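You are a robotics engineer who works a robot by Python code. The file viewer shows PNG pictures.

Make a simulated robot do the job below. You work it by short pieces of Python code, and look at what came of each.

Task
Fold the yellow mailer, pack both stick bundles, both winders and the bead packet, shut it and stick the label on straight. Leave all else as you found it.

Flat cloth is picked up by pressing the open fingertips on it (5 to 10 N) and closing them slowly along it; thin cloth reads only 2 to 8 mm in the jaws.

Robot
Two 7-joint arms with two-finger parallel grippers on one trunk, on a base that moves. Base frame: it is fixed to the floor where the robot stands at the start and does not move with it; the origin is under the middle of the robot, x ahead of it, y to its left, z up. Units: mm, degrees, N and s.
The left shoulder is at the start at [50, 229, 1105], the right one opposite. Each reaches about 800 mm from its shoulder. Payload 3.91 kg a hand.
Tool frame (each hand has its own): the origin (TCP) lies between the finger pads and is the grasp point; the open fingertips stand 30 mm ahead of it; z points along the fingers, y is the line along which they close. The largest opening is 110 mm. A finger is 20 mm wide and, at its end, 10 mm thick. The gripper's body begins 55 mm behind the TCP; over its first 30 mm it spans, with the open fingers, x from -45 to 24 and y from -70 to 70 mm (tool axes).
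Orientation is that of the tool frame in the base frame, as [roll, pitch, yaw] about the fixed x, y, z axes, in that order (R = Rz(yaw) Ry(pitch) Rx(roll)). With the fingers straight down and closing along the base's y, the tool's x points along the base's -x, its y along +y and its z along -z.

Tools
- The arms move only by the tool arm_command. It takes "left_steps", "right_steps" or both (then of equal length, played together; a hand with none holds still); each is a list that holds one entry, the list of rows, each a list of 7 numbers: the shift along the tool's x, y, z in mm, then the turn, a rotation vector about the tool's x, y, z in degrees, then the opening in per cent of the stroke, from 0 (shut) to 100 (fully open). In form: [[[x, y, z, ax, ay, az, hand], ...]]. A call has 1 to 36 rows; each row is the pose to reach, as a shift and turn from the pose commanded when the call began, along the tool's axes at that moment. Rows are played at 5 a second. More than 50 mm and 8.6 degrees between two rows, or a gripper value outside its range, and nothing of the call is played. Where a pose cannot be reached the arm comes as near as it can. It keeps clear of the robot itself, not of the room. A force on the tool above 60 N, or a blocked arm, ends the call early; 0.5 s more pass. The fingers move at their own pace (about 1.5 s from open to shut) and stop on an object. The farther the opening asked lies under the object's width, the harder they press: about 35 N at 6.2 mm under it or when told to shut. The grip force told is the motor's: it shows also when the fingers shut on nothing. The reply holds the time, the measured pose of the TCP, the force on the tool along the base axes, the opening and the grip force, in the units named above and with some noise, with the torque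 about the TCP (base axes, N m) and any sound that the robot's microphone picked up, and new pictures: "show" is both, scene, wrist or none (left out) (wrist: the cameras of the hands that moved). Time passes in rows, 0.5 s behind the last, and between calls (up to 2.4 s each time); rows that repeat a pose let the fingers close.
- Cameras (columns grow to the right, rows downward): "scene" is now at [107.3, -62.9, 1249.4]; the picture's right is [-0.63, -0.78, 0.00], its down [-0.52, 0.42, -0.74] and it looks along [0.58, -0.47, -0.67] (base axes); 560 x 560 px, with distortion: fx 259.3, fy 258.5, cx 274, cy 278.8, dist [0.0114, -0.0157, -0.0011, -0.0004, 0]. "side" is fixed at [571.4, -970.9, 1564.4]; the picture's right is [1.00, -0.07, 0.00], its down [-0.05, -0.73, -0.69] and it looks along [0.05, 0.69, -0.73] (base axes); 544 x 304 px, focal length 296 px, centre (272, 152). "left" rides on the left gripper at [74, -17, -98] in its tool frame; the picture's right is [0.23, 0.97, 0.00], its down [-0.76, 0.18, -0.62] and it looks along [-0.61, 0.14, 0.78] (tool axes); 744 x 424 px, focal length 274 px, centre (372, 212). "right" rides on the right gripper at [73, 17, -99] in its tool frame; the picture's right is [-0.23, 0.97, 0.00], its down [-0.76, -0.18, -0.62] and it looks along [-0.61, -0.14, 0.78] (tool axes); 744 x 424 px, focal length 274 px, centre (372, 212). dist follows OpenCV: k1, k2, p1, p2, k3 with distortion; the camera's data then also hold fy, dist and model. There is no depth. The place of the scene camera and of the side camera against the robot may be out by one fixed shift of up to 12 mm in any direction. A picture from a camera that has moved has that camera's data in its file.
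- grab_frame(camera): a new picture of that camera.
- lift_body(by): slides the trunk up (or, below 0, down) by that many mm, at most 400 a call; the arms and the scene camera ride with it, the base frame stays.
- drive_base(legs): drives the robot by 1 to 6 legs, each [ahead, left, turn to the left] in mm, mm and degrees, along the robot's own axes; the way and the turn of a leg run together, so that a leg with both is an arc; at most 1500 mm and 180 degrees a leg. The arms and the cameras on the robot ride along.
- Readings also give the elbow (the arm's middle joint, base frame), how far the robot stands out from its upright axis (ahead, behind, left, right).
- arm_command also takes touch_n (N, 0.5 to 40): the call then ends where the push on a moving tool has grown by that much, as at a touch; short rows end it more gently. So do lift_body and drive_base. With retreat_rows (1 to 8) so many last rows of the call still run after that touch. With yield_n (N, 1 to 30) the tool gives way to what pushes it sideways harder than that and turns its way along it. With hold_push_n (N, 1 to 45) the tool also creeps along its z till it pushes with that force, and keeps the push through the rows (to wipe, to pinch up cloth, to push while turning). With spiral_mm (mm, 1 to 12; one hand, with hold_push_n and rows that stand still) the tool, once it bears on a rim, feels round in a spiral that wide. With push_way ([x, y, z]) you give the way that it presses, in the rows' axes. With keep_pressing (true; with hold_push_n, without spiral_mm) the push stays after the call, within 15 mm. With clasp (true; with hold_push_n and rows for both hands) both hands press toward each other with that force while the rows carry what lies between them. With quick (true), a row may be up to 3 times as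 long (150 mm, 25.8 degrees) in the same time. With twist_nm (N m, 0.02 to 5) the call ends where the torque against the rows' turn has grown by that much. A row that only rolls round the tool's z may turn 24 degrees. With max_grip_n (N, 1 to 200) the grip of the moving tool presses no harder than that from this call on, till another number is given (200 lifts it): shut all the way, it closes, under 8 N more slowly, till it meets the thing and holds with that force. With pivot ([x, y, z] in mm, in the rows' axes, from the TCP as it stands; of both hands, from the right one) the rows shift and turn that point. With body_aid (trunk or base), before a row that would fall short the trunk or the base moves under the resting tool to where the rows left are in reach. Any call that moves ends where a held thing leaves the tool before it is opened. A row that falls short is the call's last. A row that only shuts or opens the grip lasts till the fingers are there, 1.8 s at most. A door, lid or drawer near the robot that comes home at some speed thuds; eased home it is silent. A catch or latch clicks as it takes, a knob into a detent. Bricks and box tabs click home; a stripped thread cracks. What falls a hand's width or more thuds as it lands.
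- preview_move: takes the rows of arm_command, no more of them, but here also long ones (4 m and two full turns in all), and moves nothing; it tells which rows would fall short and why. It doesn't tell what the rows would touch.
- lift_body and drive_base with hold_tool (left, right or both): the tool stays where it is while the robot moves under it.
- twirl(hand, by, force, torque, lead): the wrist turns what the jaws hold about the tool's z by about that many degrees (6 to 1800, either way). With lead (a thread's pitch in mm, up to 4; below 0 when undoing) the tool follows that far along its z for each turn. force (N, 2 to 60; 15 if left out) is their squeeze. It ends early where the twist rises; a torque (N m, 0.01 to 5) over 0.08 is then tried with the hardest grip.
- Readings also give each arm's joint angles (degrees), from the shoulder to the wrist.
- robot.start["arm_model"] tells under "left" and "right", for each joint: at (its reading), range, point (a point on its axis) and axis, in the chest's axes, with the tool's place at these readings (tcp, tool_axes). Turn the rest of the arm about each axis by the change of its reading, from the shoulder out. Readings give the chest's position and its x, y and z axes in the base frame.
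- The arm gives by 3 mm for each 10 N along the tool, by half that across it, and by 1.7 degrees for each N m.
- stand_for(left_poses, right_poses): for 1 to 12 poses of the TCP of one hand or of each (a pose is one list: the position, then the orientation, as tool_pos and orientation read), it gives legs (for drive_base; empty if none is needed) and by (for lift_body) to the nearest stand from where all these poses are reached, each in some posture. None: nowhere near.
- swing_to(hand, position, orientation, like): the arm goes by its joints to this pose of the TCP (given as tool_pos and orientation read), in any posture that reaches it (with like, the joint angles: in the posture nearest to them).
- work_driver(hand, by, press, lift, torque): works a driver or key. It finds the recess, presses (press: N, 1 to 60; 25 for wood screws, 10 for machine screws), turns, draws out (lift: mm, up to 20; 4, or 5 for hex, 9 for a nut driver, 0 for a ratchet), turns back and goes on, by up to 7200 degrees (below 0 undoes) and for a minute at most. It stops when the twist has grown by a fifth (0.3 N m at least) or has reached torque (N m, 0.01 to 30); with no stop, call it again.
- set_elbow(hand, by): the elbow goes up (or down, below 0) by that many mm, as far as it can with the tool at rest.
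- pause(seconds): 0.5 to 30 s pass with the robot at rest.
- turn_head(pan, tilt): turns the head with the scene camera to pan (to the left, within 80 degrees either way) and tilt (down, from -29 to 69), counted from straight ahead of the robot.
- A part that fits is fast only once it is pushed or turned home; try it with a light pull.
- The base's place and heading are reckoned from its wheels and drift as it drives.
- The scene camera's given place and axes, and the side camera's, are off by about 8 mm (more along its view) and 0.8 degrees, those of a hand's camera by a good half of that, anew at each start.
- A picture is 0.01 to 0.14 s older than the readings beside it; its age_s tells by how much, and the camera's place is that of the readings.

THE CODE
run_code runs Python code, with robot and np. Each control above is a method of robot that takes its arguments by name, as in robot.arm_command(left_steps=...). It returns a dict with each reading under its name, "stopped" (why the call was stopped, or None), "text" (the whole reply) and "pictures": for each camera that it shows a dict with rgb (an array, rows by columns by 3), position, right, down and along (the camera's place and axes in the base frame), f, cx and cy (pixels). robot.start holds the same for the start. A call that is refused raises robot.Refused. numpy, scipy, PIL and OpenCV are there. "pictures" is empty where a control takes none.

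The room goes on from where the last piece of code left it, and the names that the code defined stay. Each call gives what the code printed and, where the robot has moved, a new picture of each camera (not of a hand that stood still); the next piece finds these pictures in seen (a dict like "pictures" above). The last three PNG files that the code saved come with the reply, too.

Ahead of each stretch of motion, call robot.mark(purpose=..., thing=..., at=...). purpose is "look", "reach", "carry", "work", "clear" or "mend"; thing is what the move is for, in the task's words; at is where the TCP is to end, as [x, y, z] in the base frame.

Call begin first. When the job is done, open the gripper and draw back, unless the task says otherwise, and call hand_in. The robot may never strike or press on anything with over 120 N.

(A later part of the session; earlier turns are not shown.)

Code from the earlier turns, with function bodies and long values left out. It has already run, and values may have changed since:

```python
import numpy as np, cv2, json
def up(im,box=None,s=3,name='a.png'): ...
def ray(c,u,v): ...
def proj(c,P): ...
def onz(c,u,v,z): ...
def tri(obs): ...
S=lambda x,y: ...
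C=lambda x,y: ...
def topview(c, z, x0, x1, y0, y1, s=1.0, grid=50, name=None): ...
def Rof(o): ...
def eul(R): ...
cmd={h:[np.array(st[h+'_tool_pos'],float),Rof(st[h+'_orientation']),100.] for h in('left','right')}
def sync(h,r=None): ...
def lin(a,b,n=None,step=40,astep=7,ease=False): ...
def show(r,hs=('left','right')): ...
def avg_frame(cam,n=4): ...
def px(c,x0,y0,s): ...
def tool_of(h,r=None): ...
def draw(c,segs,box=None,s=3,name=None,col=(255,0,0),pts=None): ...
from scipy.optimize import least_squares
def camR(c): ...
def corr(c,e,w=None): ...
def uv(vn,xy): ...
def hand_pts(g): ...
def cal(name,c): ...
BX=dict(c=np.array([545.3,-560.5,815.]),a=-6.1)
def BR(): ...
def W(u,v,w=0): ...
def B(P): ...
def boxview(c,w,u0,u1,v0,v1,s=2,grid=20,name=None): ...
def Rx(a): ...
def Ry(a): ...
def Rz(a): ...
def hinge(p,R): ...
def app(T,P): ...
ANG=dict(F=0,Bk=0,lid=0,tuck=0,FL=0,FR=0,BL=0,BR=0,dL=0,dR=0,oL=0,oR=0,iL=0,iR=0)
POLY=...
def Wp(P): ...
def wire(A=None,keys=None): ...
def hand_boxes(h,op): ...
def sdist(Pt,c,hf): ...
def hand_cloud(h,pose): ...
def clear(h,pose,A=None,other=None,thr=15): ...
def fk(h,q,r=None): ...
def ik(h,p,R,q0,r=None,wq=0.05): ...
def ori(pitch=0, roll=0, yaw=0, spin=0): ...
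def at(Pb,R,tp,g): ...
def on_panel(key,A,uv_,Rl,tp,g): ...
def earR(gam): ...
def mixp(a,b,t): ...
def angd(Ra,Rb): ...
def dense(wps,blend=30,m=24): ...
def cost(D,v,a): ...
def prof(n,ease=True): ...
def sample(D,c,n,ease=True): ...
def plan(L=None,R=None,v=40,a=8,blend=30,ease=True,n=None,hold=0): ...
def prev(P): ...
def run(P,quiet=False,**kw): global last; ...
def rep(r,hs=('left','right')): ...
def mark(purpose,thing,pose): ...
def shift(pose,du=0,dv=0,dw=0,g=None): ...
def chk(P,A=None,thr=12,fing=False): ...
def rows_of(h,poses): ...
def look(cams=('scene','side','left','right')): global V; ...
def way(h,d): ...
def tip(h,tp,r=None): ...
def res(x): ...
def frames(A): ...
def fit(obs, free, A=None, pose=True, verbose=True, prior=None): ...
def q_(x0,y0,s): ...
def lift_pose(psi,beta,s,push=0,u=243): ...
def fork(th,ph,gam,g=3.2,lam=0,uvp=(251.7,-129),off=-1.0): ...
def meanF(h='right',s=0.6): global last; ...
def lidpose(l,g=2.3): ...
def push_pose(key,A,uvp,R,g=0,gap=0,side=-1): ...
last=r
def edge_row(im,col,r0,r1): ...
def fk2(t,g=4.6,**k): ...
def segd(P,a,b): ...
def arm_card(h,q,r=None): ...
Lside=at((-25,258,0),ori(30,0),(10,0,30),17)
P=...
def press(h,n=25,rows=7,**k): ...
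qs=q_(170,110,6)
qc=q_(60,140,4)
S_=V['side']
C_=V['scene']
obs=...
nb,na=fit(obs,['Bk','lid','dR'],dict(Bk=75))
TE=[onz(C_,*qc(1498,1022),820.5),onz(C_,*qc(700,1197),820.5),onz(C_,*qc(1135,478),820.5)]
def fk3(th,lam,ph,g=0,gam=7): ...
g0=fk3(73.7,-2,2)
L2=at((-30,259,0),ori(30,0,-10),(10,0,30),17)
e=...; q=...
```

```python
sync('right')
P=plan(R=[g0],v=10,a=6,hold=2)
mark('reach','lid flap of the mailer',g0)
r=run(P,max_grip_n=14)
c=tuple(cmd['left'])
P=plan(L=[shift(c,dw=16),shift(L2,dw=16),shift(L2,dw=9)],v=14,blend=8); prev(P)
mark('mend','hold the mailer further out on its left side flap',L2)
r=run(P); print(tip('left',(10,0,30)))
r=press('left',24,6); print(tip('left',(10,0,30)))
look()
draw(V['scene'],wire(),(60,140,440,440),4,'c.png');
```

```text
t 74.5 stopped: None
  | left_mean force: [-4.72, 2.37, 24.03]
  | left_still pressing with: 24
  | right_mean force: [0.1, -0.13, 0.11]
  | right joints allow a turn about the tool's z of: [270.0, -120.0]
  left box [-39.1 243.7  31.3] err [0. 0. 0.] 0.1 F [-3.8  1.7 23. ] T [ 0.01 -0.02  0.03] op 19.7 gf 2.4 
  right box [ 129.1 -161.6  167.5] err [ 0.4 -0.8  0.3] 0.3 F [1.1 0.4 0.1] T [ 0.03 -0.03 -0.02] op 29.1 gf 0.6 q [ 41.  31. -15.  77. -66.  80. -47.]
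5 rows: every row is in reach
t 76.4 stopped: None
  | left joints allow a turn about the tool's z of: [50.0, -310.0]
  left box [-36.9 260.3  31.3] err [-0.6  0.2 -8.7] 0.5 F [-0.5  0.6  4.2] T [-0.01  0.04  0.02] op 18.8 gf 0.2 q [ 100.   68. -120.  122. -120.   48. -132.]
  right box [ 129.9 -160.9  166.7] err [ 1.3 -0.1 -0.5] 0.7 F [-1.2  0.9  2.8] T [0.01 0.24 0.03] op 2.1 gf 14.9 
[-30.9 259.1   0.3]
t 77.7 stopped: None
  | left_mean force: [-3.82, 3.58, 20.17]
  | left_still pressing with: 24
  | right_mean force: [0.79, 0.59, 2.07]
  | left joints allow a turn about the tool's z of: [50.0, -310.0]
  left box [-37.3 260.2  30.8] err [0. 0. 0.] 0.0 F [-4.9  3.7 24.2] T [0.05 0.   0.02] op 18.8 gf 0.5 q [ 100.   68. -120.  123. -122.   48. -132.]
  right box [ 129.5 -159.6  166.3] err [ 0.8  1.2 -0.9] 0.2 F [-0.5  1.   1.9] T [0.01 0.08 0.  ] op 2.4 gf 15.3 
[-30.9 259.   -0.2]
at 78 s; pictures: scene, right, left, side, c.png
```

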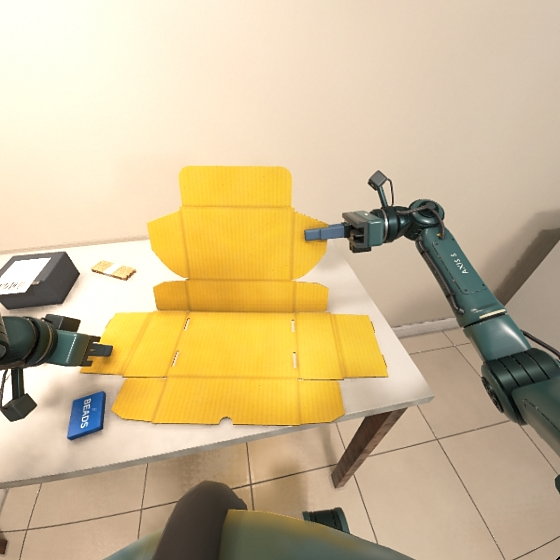

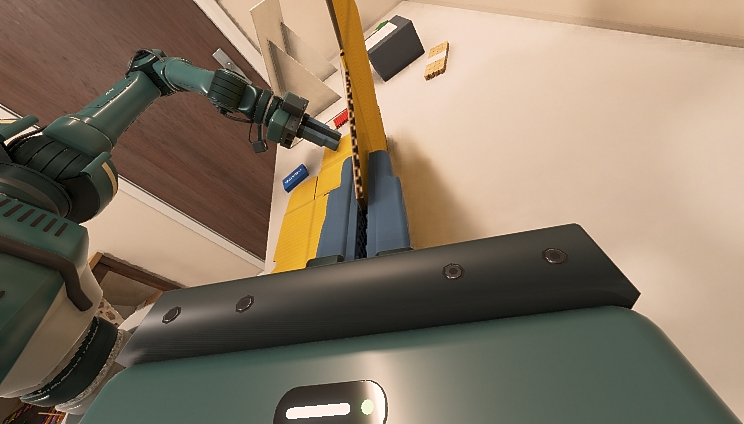

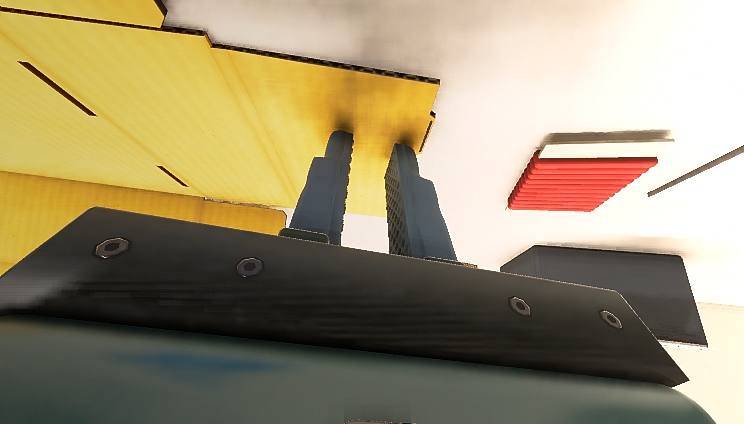

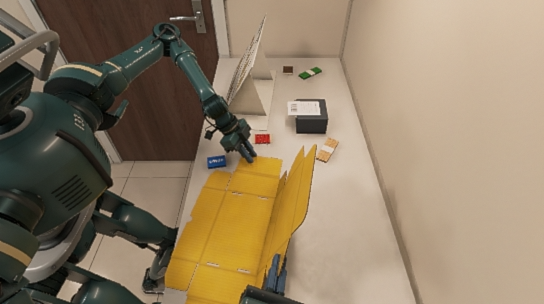

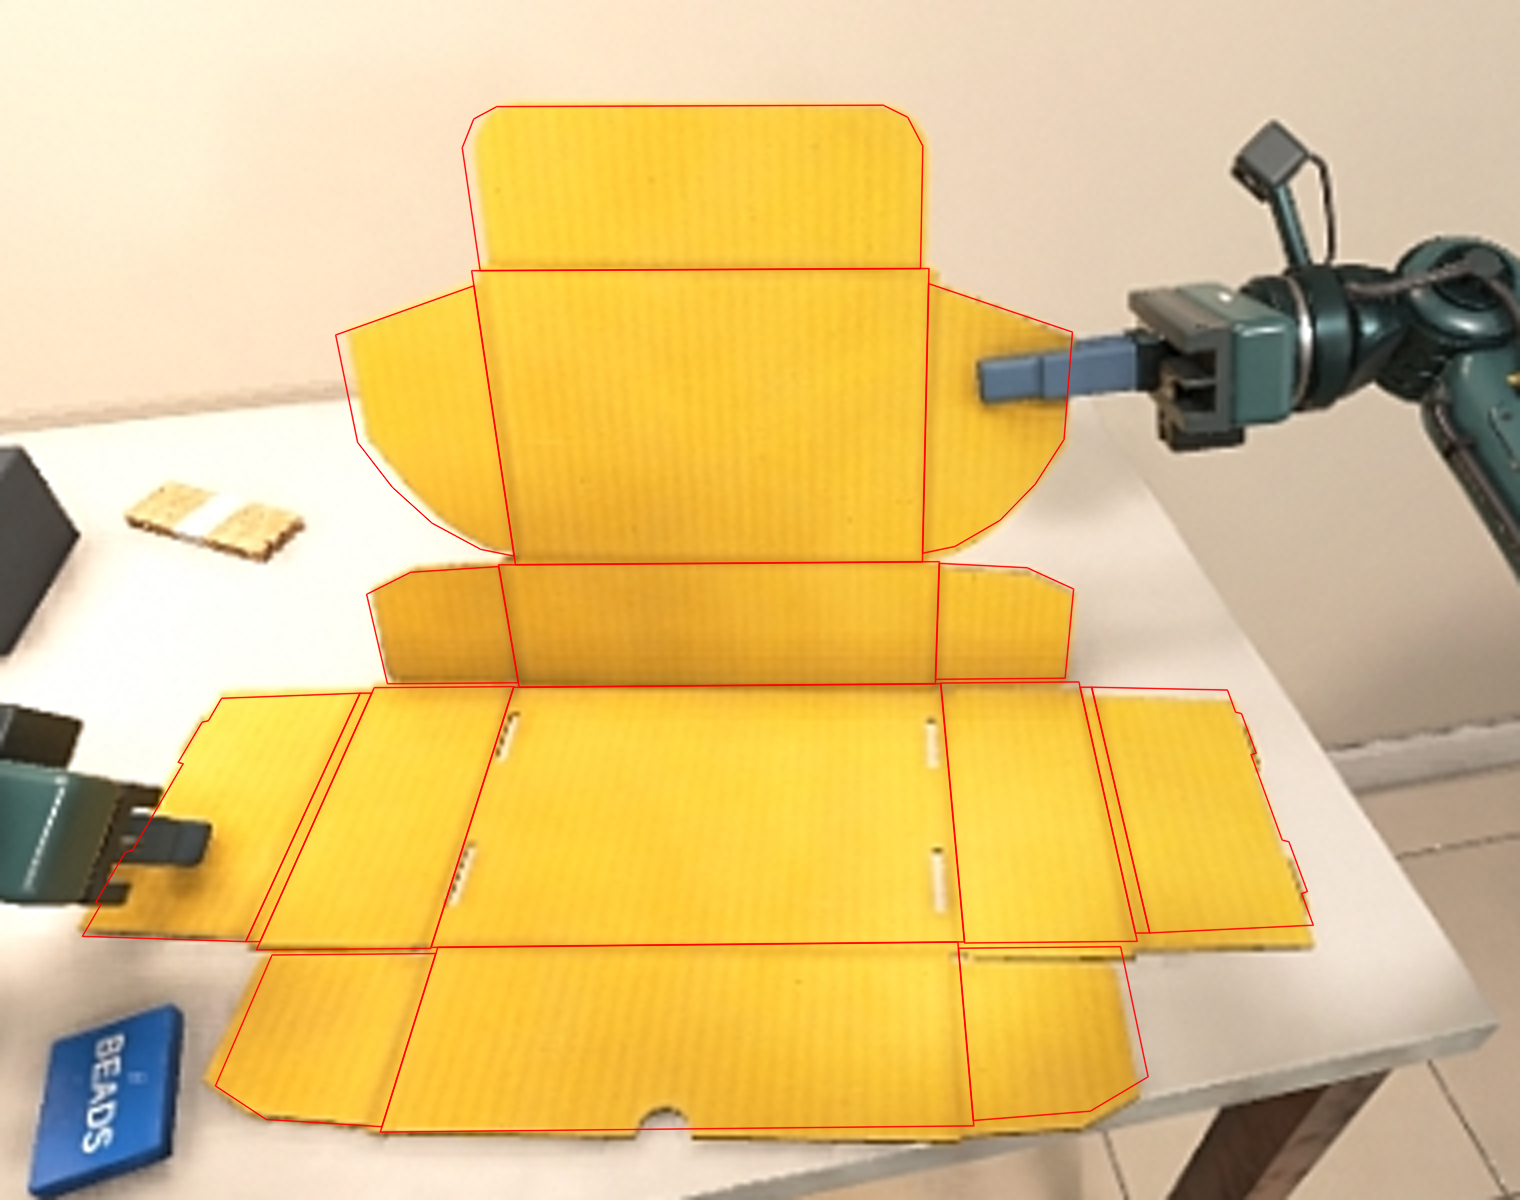

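```python
def yness(im):
    f=im.astype(np.float32)+8; return (np.minimum(f[...,0],f[...,1]*1.25)-f[...,2])/np.maximum(f[...,0],60)
FREE={'F':[2],'tuck':[0,1,2,3,4,5,6]}
for k in 'LR':
    FREE['F'+k]=[0,1,2,3];FREE['B'+k]=[0,1,2,3];FREE['d'+k]=[0,1,2,3,4,5];FREE['o'+k]=[1,3];FREE['i'+k]=list(range(1,12))
ES=[]
for k,idx in FREE.items():
    pl=np.array(POLY[k]); cen=pl.mean(0)
    for i in idx:
        a,b=pl[i],pl[(i+1)%len(pl)]; Ln=np.linalg.norm(b-a)
        if Ln<10: continue
        t=(b-a)/Ln; nn=np.array([t[1],-t[0]]); nn*=np.sign(nn@((a+b)/2-cen))
        for s in np.linspace(0,1,int(Ln/7)+3)[1:-1]:
            p=a+(b-a)*s
            if k=='F' and abs(p[1])<16: continue
            ES.append((k,p,t,nn))
def afit(free,cs=('scene','side'),A=None,pose=True,iters=(9,6,4,2.5),verbose=True,apply=True,keys=None):
    A={**ANG,**(A or {})}; c0=BX['c'].copy(); a0=BX['a']; x=np.r_[0,0,0,[A[k] for k in free]].astype(float); xi=x.copy()
    E=[e for e in ES if keys is None or e[0] in keys]; ks=np.array([e[0] for e in E])
    def pts(x,off=0,along=0):
        T=frames({**A,**dict(zip(free,x[3:]))}); Rw=Rz(a0+x[2]); cc=c0+np.array([x[0],x[1],0]); out=np.zeros((len(E),3))
        Q=np.array([e[1]+off*e[3]+along*e[2] for e in E])
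        for k in set(ks): out[ks==k]=cc+app(T[k],np.c_[Q[ks==k],np.zeros((ks==k).sum())])@Rw.T
        return out
    Y={k:yness(V[k]['rgb']) for k in cs}
    for rad in iters:
        M=[]; Pw=pts(x); Pt=pts(x,0,2); Po=pts(x,2)
        T=frames({**A,**dict(zip(free,x[3:]))}); Rw=Rz(a0+x[2]); cc=c0+np.array([x[0],x[1],0])
        for k in cs:
            c=V[k]; h,w=Y[k].shape; q=proj(c,Pw); t=proj(c,Pt)-q; t/=np.linalg.norm(t,axis=1)[:,None]+1e-9; n=np.c_[t[:,1],-t[:,0]]
            n*=np.sign(((proj(c,Po)-q)*n).sum(1))[:,None]
            mask=np.zeros((h,w),np.uint8)
            for kk in POLY:
                pw=cc+app(T[kk],[(a,b,0) for a,b in POLY[kk]])@Rw.T
                if np.min((pw-c['position'])@c['along'])>5: cv2.fillPoly(mask,[np.round(proj(c,pw)).astype(np.int32)],1)
            rr=rad*(2 if k in('left','right') else 1); s=np.arange(-rr-1.5,rr+1.51,0.25)
            for i in range(len(E)):
                if (Pw[i]-c['position'])@c['along']<20: continue
                L_=q[i]+s[:,None]*n[i]
                if L_.min()<1 or L_[:,0].max()>w-2 or L_[:,1].max()>h-2: continue
                o=np.round(q[i]+2.5*n[i]).astype(int)
                if mask[o[1],o[0]]: continue
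                y=cv2.remap(Y[k],L_[None,:,0].astype(np.float32),L_[None,:,1].astype(np.float32),cv2.INTER_LINEAR)[0]
                j=np.where((y[:-1]>0.42)&(y[1:]<=0.42))[0]
                if len(j)==0: continue
                j=j[np.argmin(np.abs(s[j]))]; e=q[i]+n[i]*(s[j]+0.25*(y[j]-0.42)/(y[j]-y[j+1]))
                oo=np.clip(np.round(e+3*n[i]).astype(int),0,[w-1,h-1])
                if c['rgb'][oo[1],oo[0],0]<95: continue
                M.append((k,i,e,n[i]))
        def f(z):
            Pw=pts(z); q={k:proj(V[k],Pw) for k in cs}
            return np.r_[[((q[k][i]-e)@n+0.25)*(0.5 if k in('left','right') else 1) for k,i,e,n in M],z[:3]*(0.02 if pose else 100),0.02*(z[3:]-xi[3:])]
        s_=least_squares(f,x,loss='cauchy',f_scale=max(0.5,rad/4)); x=s_.x
    if verbose:
        rs=np.abs(s_.fun[:len(M)]); print('shift',(x[:2]@Rz(a0)[:2,:2]).round(1),'turn',x[2].round(2),{k:round(float(v),1) for k,v in zip(free,x[3:])},'n',len(M),'med',np.median(rs).round(2))
    if apply: BX['c']=c0+np.array([x[0],x[1],0]); BX['a']=a0+x[2]; ANG.update(A); ANG.update(dict(zip(free,x[3:])))
    return x
afit(['Bk','lid','dR'])
draw(V['scene'],wire(),(60,140,440,440),4,'c.png'); print(BX)
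p,R=tool_of('right'); Td=frames(ANG)['dR']; print('tip in flap',app(np.linalg.inv(Td),B(p+R@np.array([0,0,30.]))), Td[:3,:3].T@BR().T@R)
```

```text
shift [-3.4  1.6] turn -1.38 {'Bk': 69.3, 'lid': 1.4, 'dR': -1.4} n 469 med 0.19
{'c': array([ 510.84, -547.49,  822.7 ]), 'a': np.float64(-15.5667939256946)}
tip in flap [[ 249.46 -128.17    0.15]] [[ 0.99  0.01 -0.13]
 [ 0.13 -0.04  0.99]
 [ 0.01 -1.   -0.04]]
at 78 s; pictures: c.png
```

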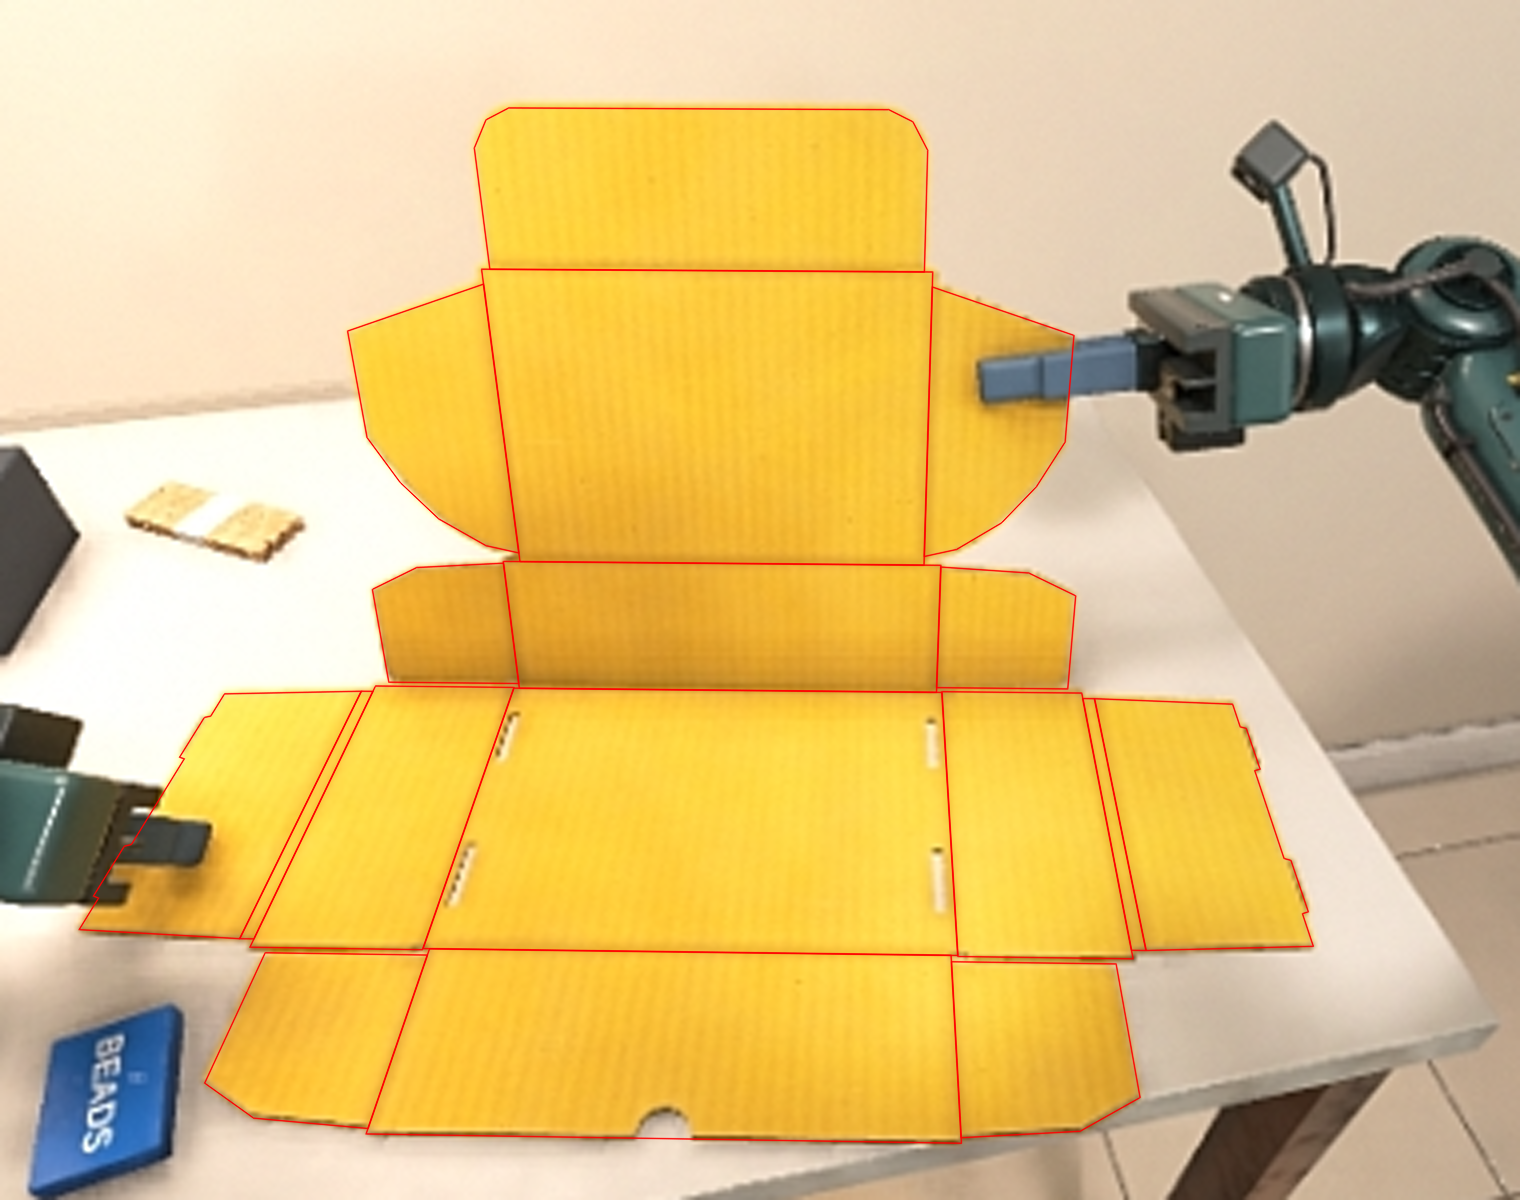

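```python
sync('right')
def T4(pose):
    T=np.eye(4);T[:3,:3]=BR().T@pose[1];T[:3,3]=B(pose[0]);return T
def P4(T,g): return (W(*T[:3,3]),BR()@T[:3,:3],g)
Grel=np.linalg.inv(frames(ANG)['dR'])@T4(cmd['right'])
def held(th,lam,ph,g=0): return P4(frames({**ANG,'Bk':th,'lid':lam,'dR':ph})['dR']@Grel,g)
wp=[held(t,np.interp(t,[69.3,147],[1.4,-5]),np.interp(t,[69.3,147],[-1.4,-8])) for t in np.linspace(69.3,147,17)[1:]]
P=plan(R=wp,v=24,a=7.5,blend=0); prev(P)
for th in (125,135,147): print(clear('left',tuple(cmd['left']),dict(Bk=th,lid=-5),None,30))
print(clear('right',wp[-1],dict(Bk=147,lid=-5,dR=-8),None,30))
mark('work','fold the back wall of the mailer far over to set the crease',P['right'][-1])
r=run(P)
ANG.update(Bk=147,lid=-5,dR=-8)
def momB():
    F=meanF(s=1.5); p=B(tool_of('right')[0]); T=np.array(last['right_ft_torque'])@BR()
    print('  M about back crease',round((p[2]*F[0]-(p[0]-76.5)*F[2])/1000+T[1],3))
momB(); momB()
look(); afit(['Bk','lid','dR'])
draw(V['side'],wire(),(150,110,330,304),6,'b.png');
```

```text
12 rows: every row is in reach
['f-1/iL 1', 'f+1/iL 1']
['body/dL 18', 'f-1/iL 1', 'f+1/iL 1']
['body/dL 14', 'f-1/iL 1', 'f+1/iL 1']
['f-1/dR 0', 'g-1/dR 1', 'f+1/dR -1', 'g+1/dR -2']
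t 80.7 stopped: None
  | left_still pressing with: 24
  | right joints allow a turn about the tool's z of: [330.0, -60.0]
  left box [-40.  257.7  30.8] err [0.1 0.  0. ] 0.1 F [-5.   2.2 22.3] T [0.04 0.01 0.01] op 18.8 gf 0.3 
  right box [ -64.  -158.5  108.5] err [-1.  -0.9  0.3] 1.3 F [3.2 0.6 3.5] T [ 0.05 -0.39 -0.37] op 3.3 gf 15.2 q [  -6.   30.    6.  126.  -78.   71. -111.]
mean F [2.16 0.11 3.15] T [ 0.06 -0.34 -0.3 ] op 3.5 15.6
  M about back crease 0.342
mean F [2.04 0.2  3.09] T [ 0.06 -0.33 -0.32] op 3.4 14.6
  M about back crease 0.33
shift [-0.   0.3] turn -0.03 {'Bk': 136.5, 'lid': 11.4, 'dR': -8.0} n 287 med 0.59
at 84 s; pictures: scene, right, side, b.png
```

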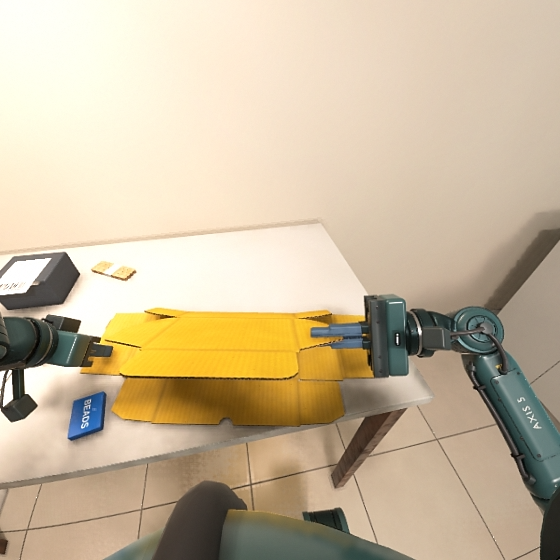

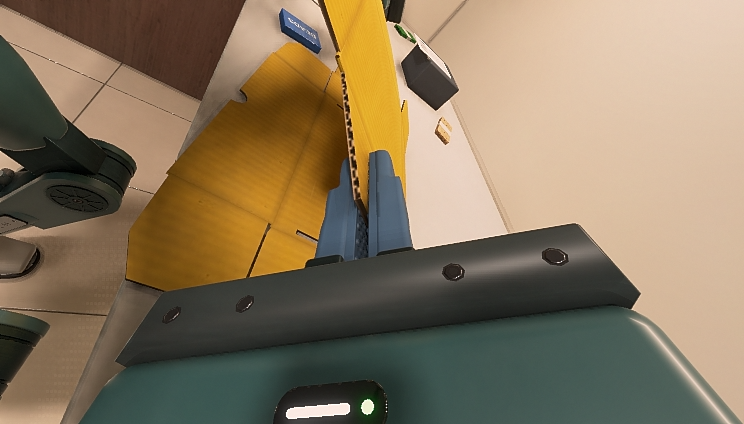

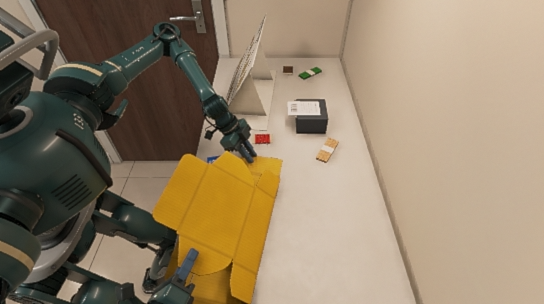

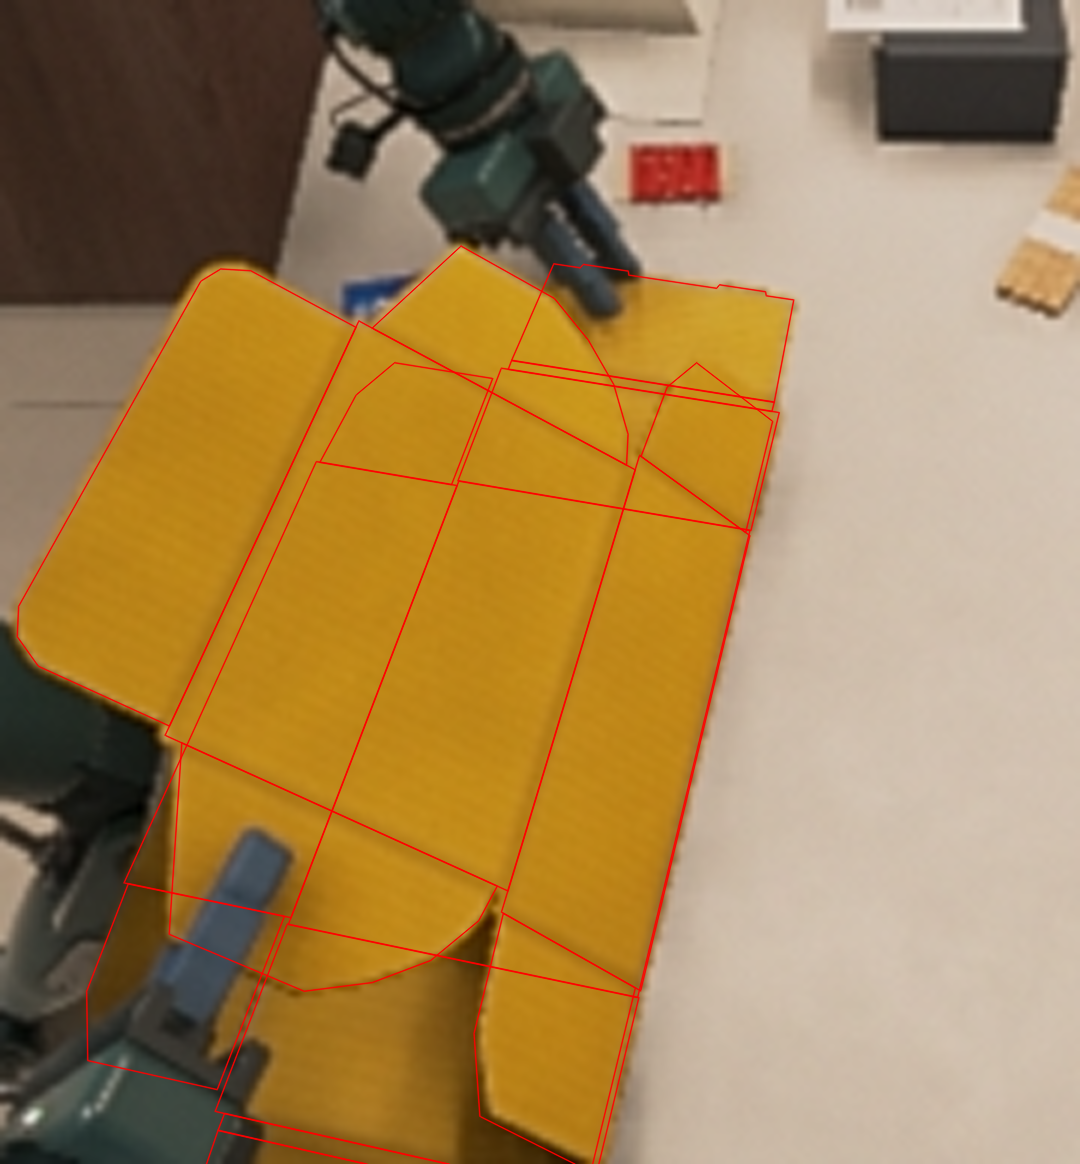

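```python
wp=[held(135,0,-6,3.5),held(122,-2,-4,12),held(110,-3,-2,40),held(100,-3,0,62)]
P=plan(R=wp,v=22,a=7,blend=10); prev(P)
mark('work','let the back wall of the mailer come back upright',P['right'][-1])
r=run(P,max_grip_n=200)
momB()
ANG.update(Bk=90,lid=-2,dR=2)
look(); afit(['Bk','lid','dR'])
draw(V['side'],wire(),(200,110,330,304),7,'b.png'); draw(V['right'],wire(),None,2,'a.png');
```

```text
9 rows: every row is in reach
t 85.9 stopped: None
  | left_still pressing with: 24
  | right joints allow a turn about the tool's z of: [310.0, -110.0]
  left box [-40.  257.3  30.8] err [ 0.1 -0.1  0. ] 0.2 F [-5.9  2.7 24.7] T [0.02 0.04 0.01] op 18.8 gf 0.0 
  right box [  48.3 -158.3  176.4] err [-1.5 -0.4  1.6] 0.2 F [-0.8 -0.9  0.3] T [ 0.01  0.02 -0.01] op 68.0 gf 0.2 q [ 22.  34.  -5. 106. -72.  71. -60.]
mean F [ 0.31  0.13 -0.01] T [-0.02 -0.01  0.01] op 68.0 0.1
  M about back crease 0.048
shift [-0.1 -0.4] turn -0.01 {'Bk': 86.7, 'lid': 2.9, 'dR': 1.5} n 450 med 0.32
at 87 s; pictures: scene, right, side, b.png, a.png
```

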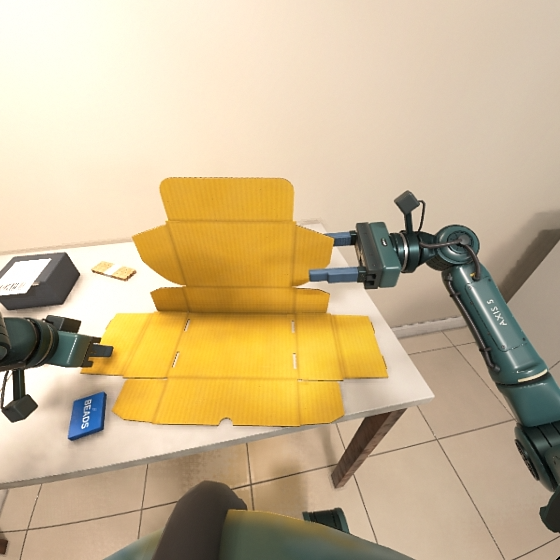

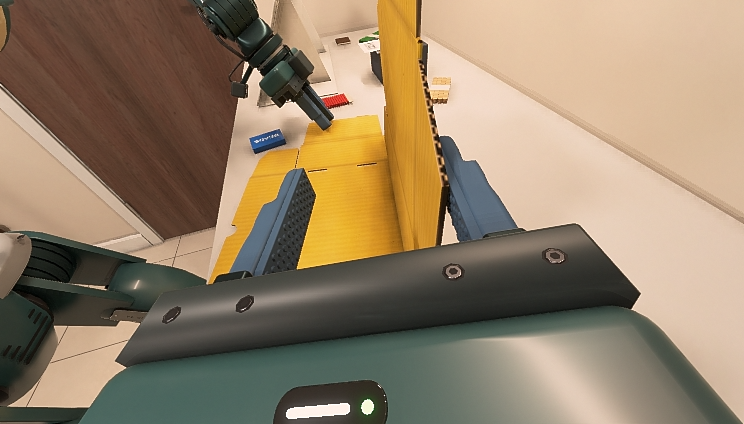

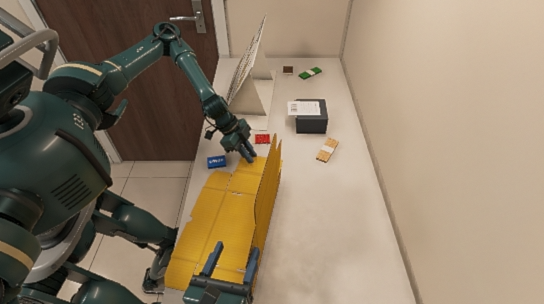

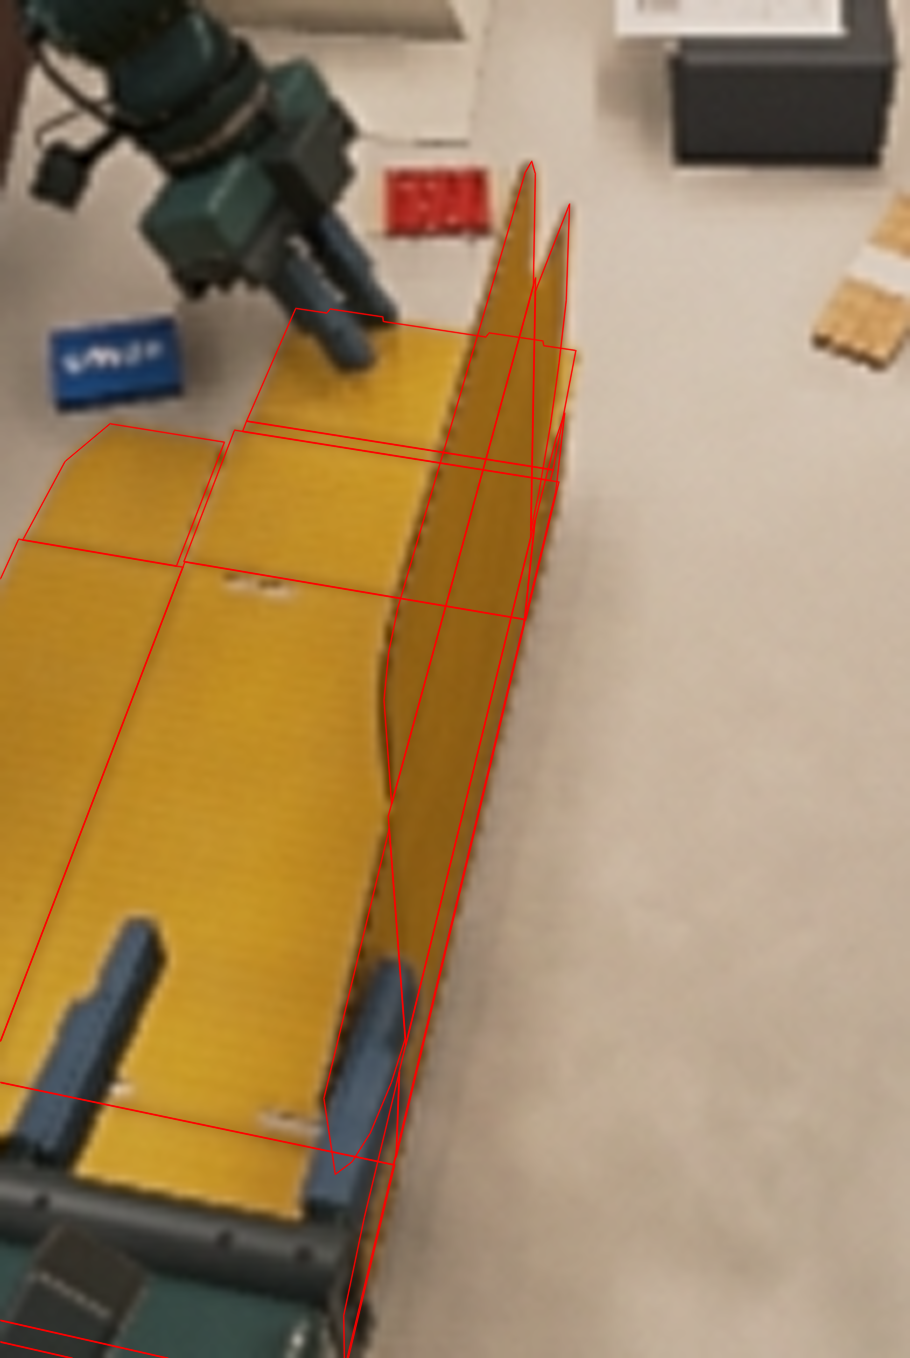

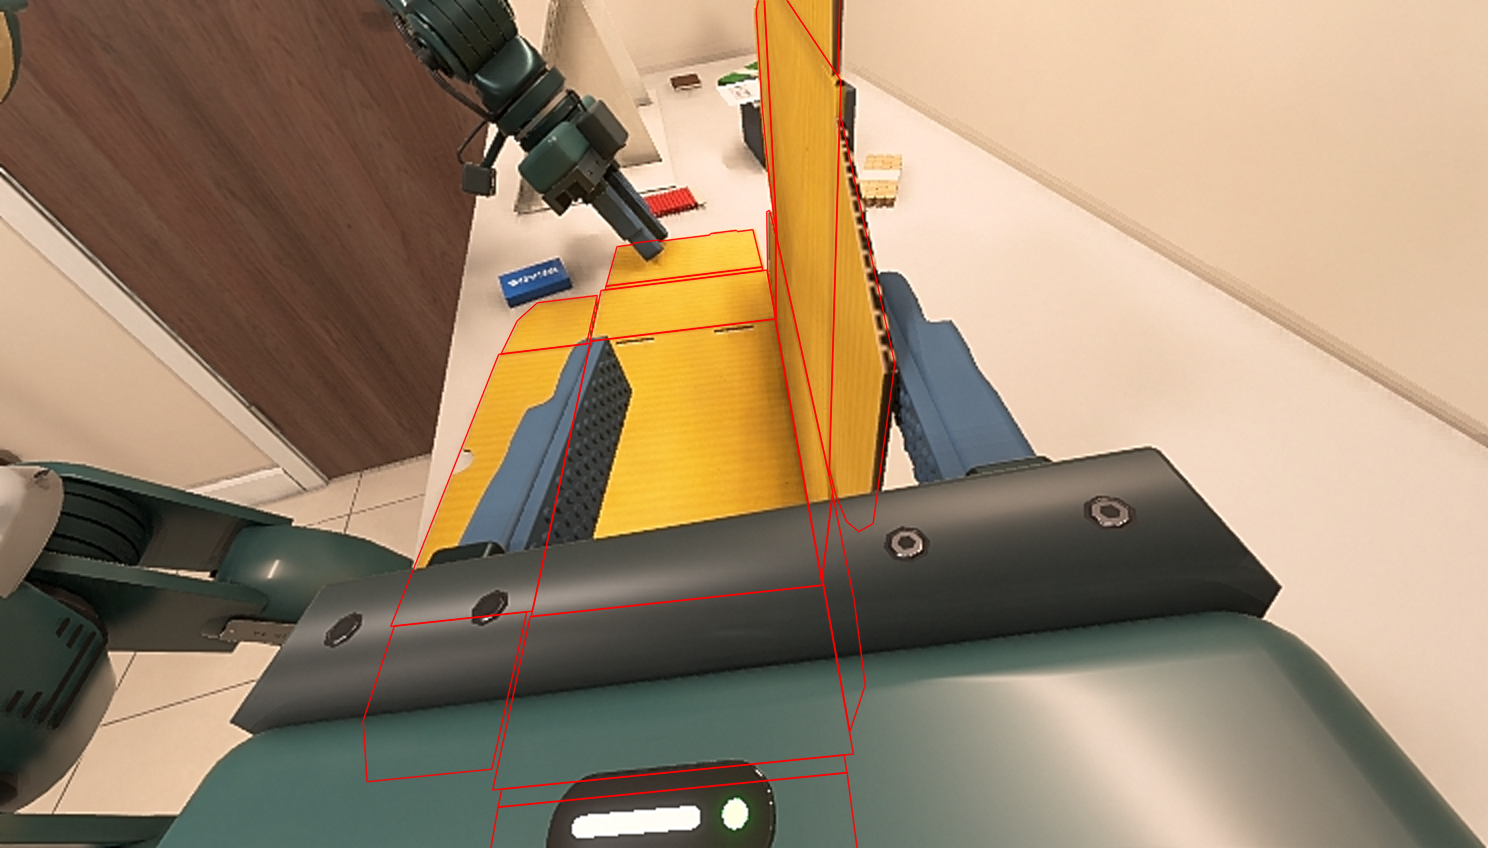

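```python
wp=[fork(t,0,np.interp(t,[52,100],[-2,7]),g=100,lam=0,uvp=(246,-133)) for t in (100,88,76,64,52)]
P=plan(R=wp,v=26,a=7,blend=10); prev(P)
print(clear('right',wp[-1],dict(Bk=40,lid=-3),None,30))
mark('clear','let the mailer lid down to its rest',P['right'][-1])
r=run(P); momB()
look()
up(V['right']['rgb'],None,2,'a.png')
for th in (35,50,65): afit(['Bk','lid','dR'],A=dict(Bk=th,lid=0),apply=False,iters=(14,9,6,3))
```

```text
12 rows: every row is in reach
[]
t 90.2 stopped: None
  | left_still pressing with: 24
  | right joints allow a turn about the tool's z of: [230.0, -130.0]
  left box [-40.  257.7  30.8] err [ 0.1 -0.1  0. ] 0.2 F [-5.7  2.8 24.9] T [ 0.04 -0.02  0.01] op 18.8 gf 0.0 
  right box [ 181.5 -164.3  131.4] err [ 0.5 -1.3 -0.7] 0.4 F [-0.5 -0.1  0.1] T [-0.03 -0.04  0.01] op 110.1 gf 0.1 q [ 44.  26. -15.  58. -61.  81. -43.]
mean F [-0.01  0.21  0.04] T [-0.01 -0.02 -0.01] op 110.1 0.1
  M about back crease -0.03
shift [-0.1 -0.1] turn 0.01 {'Bk': 66.7, 'lid': 1.6, 'dR': -0.6} n 471 med 0.24
shift [-0.1 -0.1] turn 0.01 {'Bk': 66.7, 'lid': 1.6, 'dR': -0.6} n 471 med 0.24
shift [-0.1 -0.1] turn 0.01 {'Bk': 66.7, 'lid': 1.6, 'dR': -0.6} n 471 med 0.24
at 92 s; pictures: scene, right, side, a.png
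```

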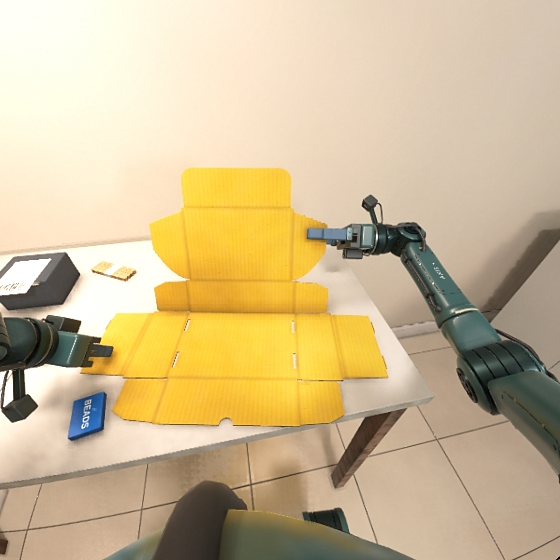

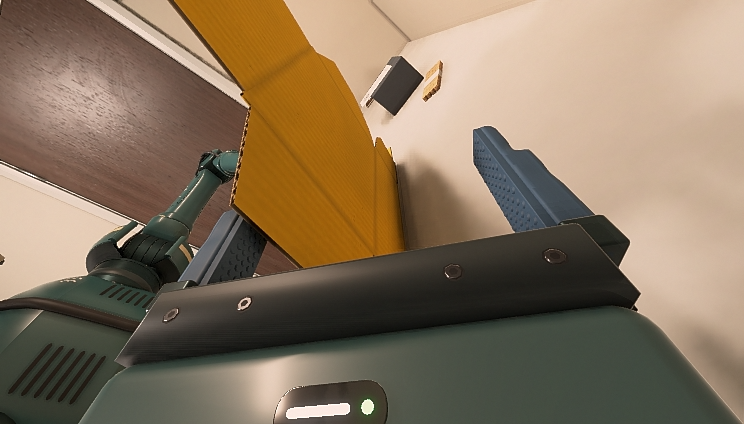

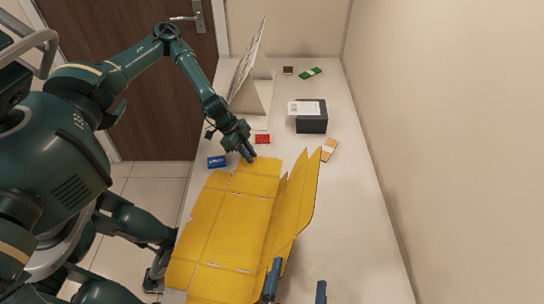

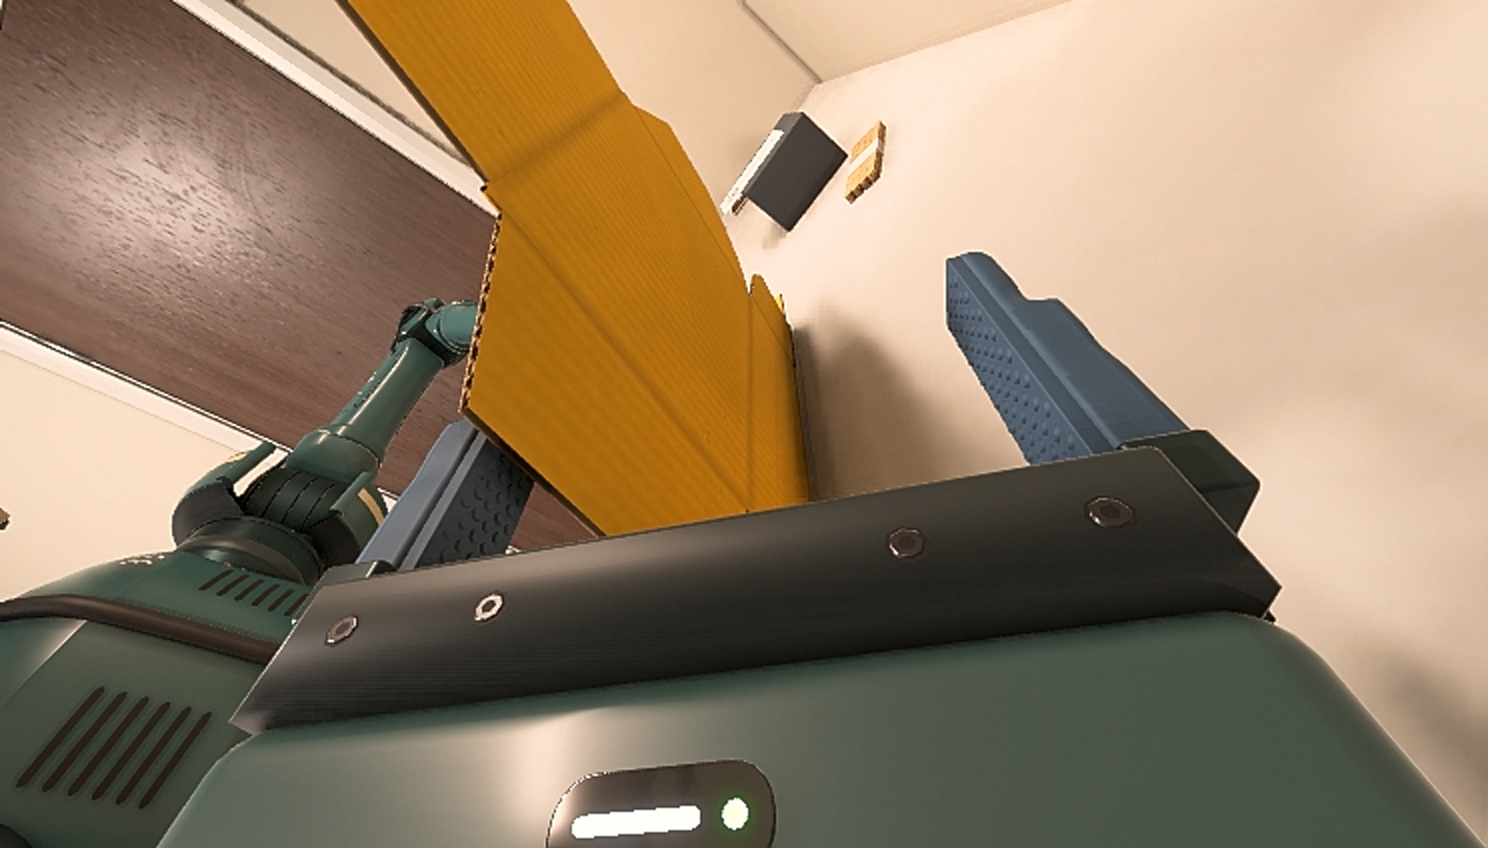

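```python
afit(['Bk','lid','dR'],A=dict(Bk=66,lid=1))
p,R=tool_of('right'); Ti=np.linalg.inv(frames(ANG)['dR'])
for tp in[(10,-55,30),(-10,-55,30),(10,-55,-10),(-10,-55,-10)]: print(tp,app(Ti,B(p+R@np.array(tp,float)))[0].round(1))
meanF(s=2.0)
draw(V['side'],wire(),(200,110,340,304),7,'b.png');
```

```text
shift [-0.1 -0.1] turn 0.0 {'Bk': 66.7, 'lid': 1.6, 'dR': -0.6} n 471 med 0.24
(10, -55, 30) [ 263.2 -134.8    3.4]
(-10, -55, 30) [ 244.  -134.2    8.9]
(10, -55, -10) [ 262.  -174.8    4. ]
(-10, -55, -10) [ 242.8 -174.1    9.6]
mean F [ 0.   -0.09  0.08] T [0.03 0.02 0.  ] op 110.1 0.1
at 94 s; pictures: scene, side, b.png
```

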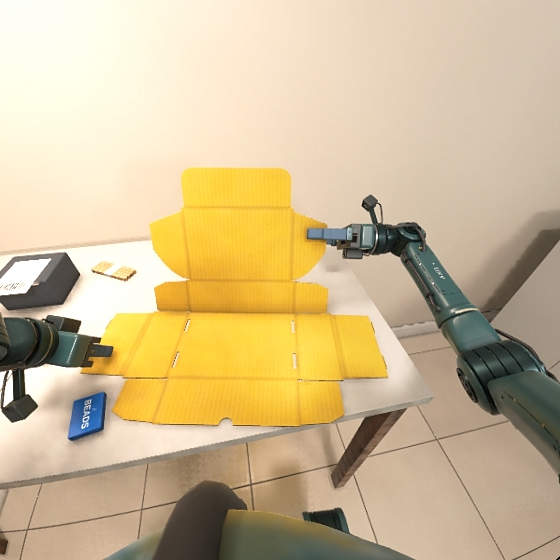

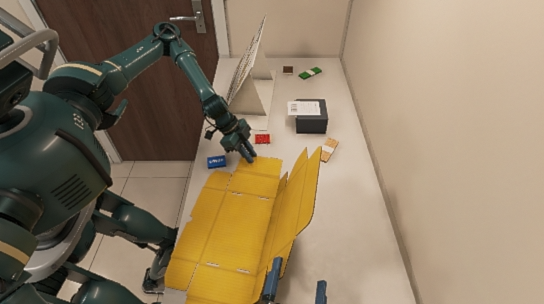

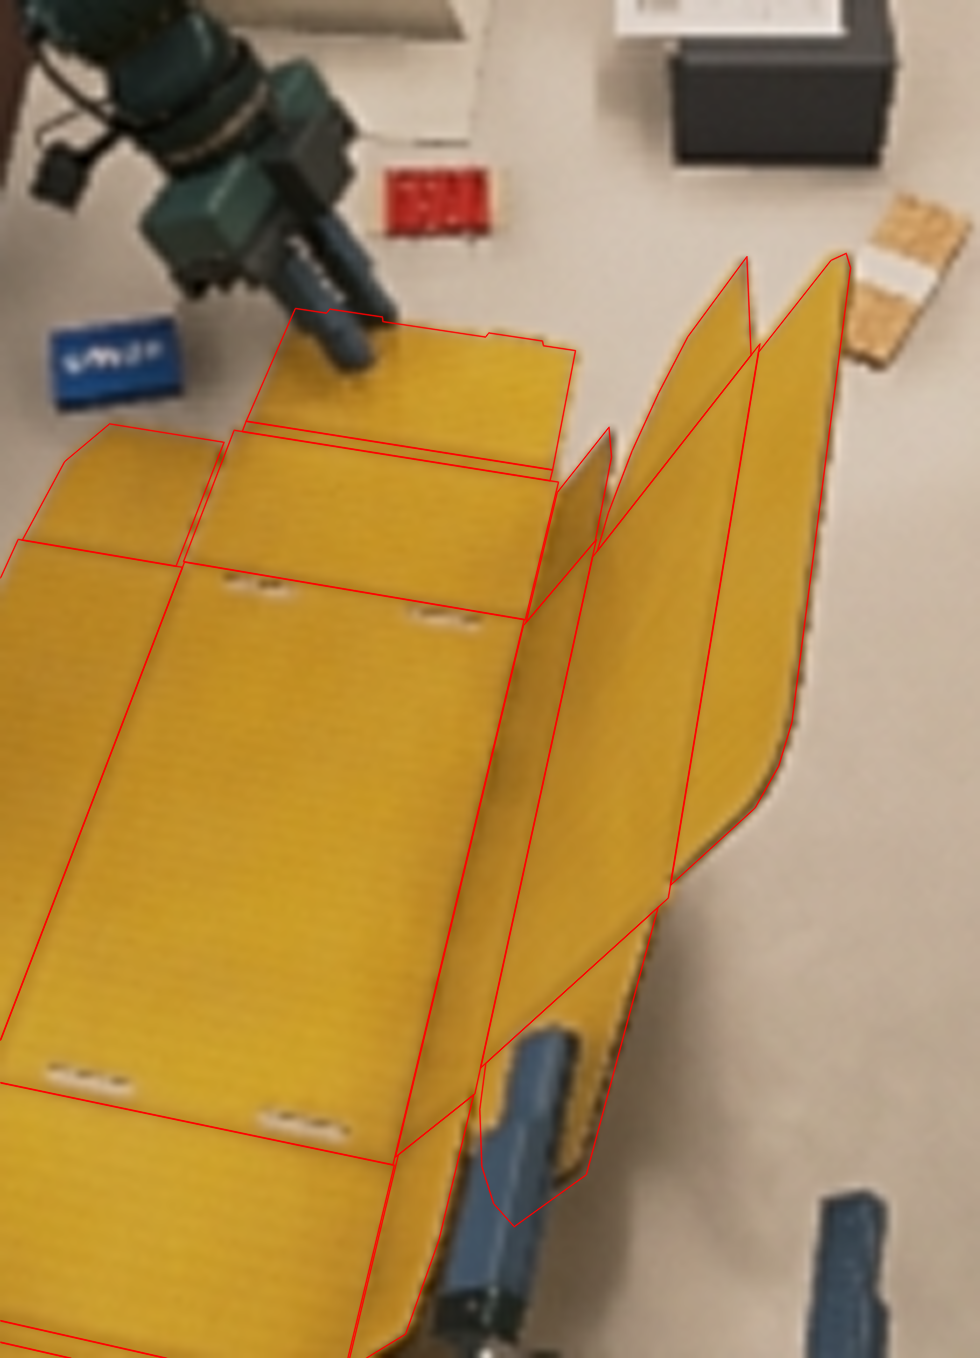

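```python
Re=ori(0,52,0,-90)
e0=push_pose('BR',dict(BR=0,Bk=60),(108,-168),Re,gap=8)
c=tuple(cmd['right'])
Rw=[shift(c,du=-4,dv=-58,dw=2),at((135,-228,75),ori(0,66,0,-90),(0,0,30),15),shift(e0,dv=-32,dw=8),e0]
Lb=at((15,55,0),ori(0,0),(0,0,30),100)
cl=tuple(cmd['left'])
Lw=[shift(cl,dw=40,g=20),shift(Lb,dv=10,dw=40),shift(Lb,dw=11)]
P=plan(L=Lw,R=Rw,v=34,a=7.5,blend=22); prev(P); chk(P,fing=True)
print(B(e0[0]+e0[1]@np.array([0,0,30.])))
```

```text
13 rows: every row is in reach
  row 0 right ['f-1/dR 5']
[ 124.12 -168.      8.88]
at 94 s; pictures: scene, side
```

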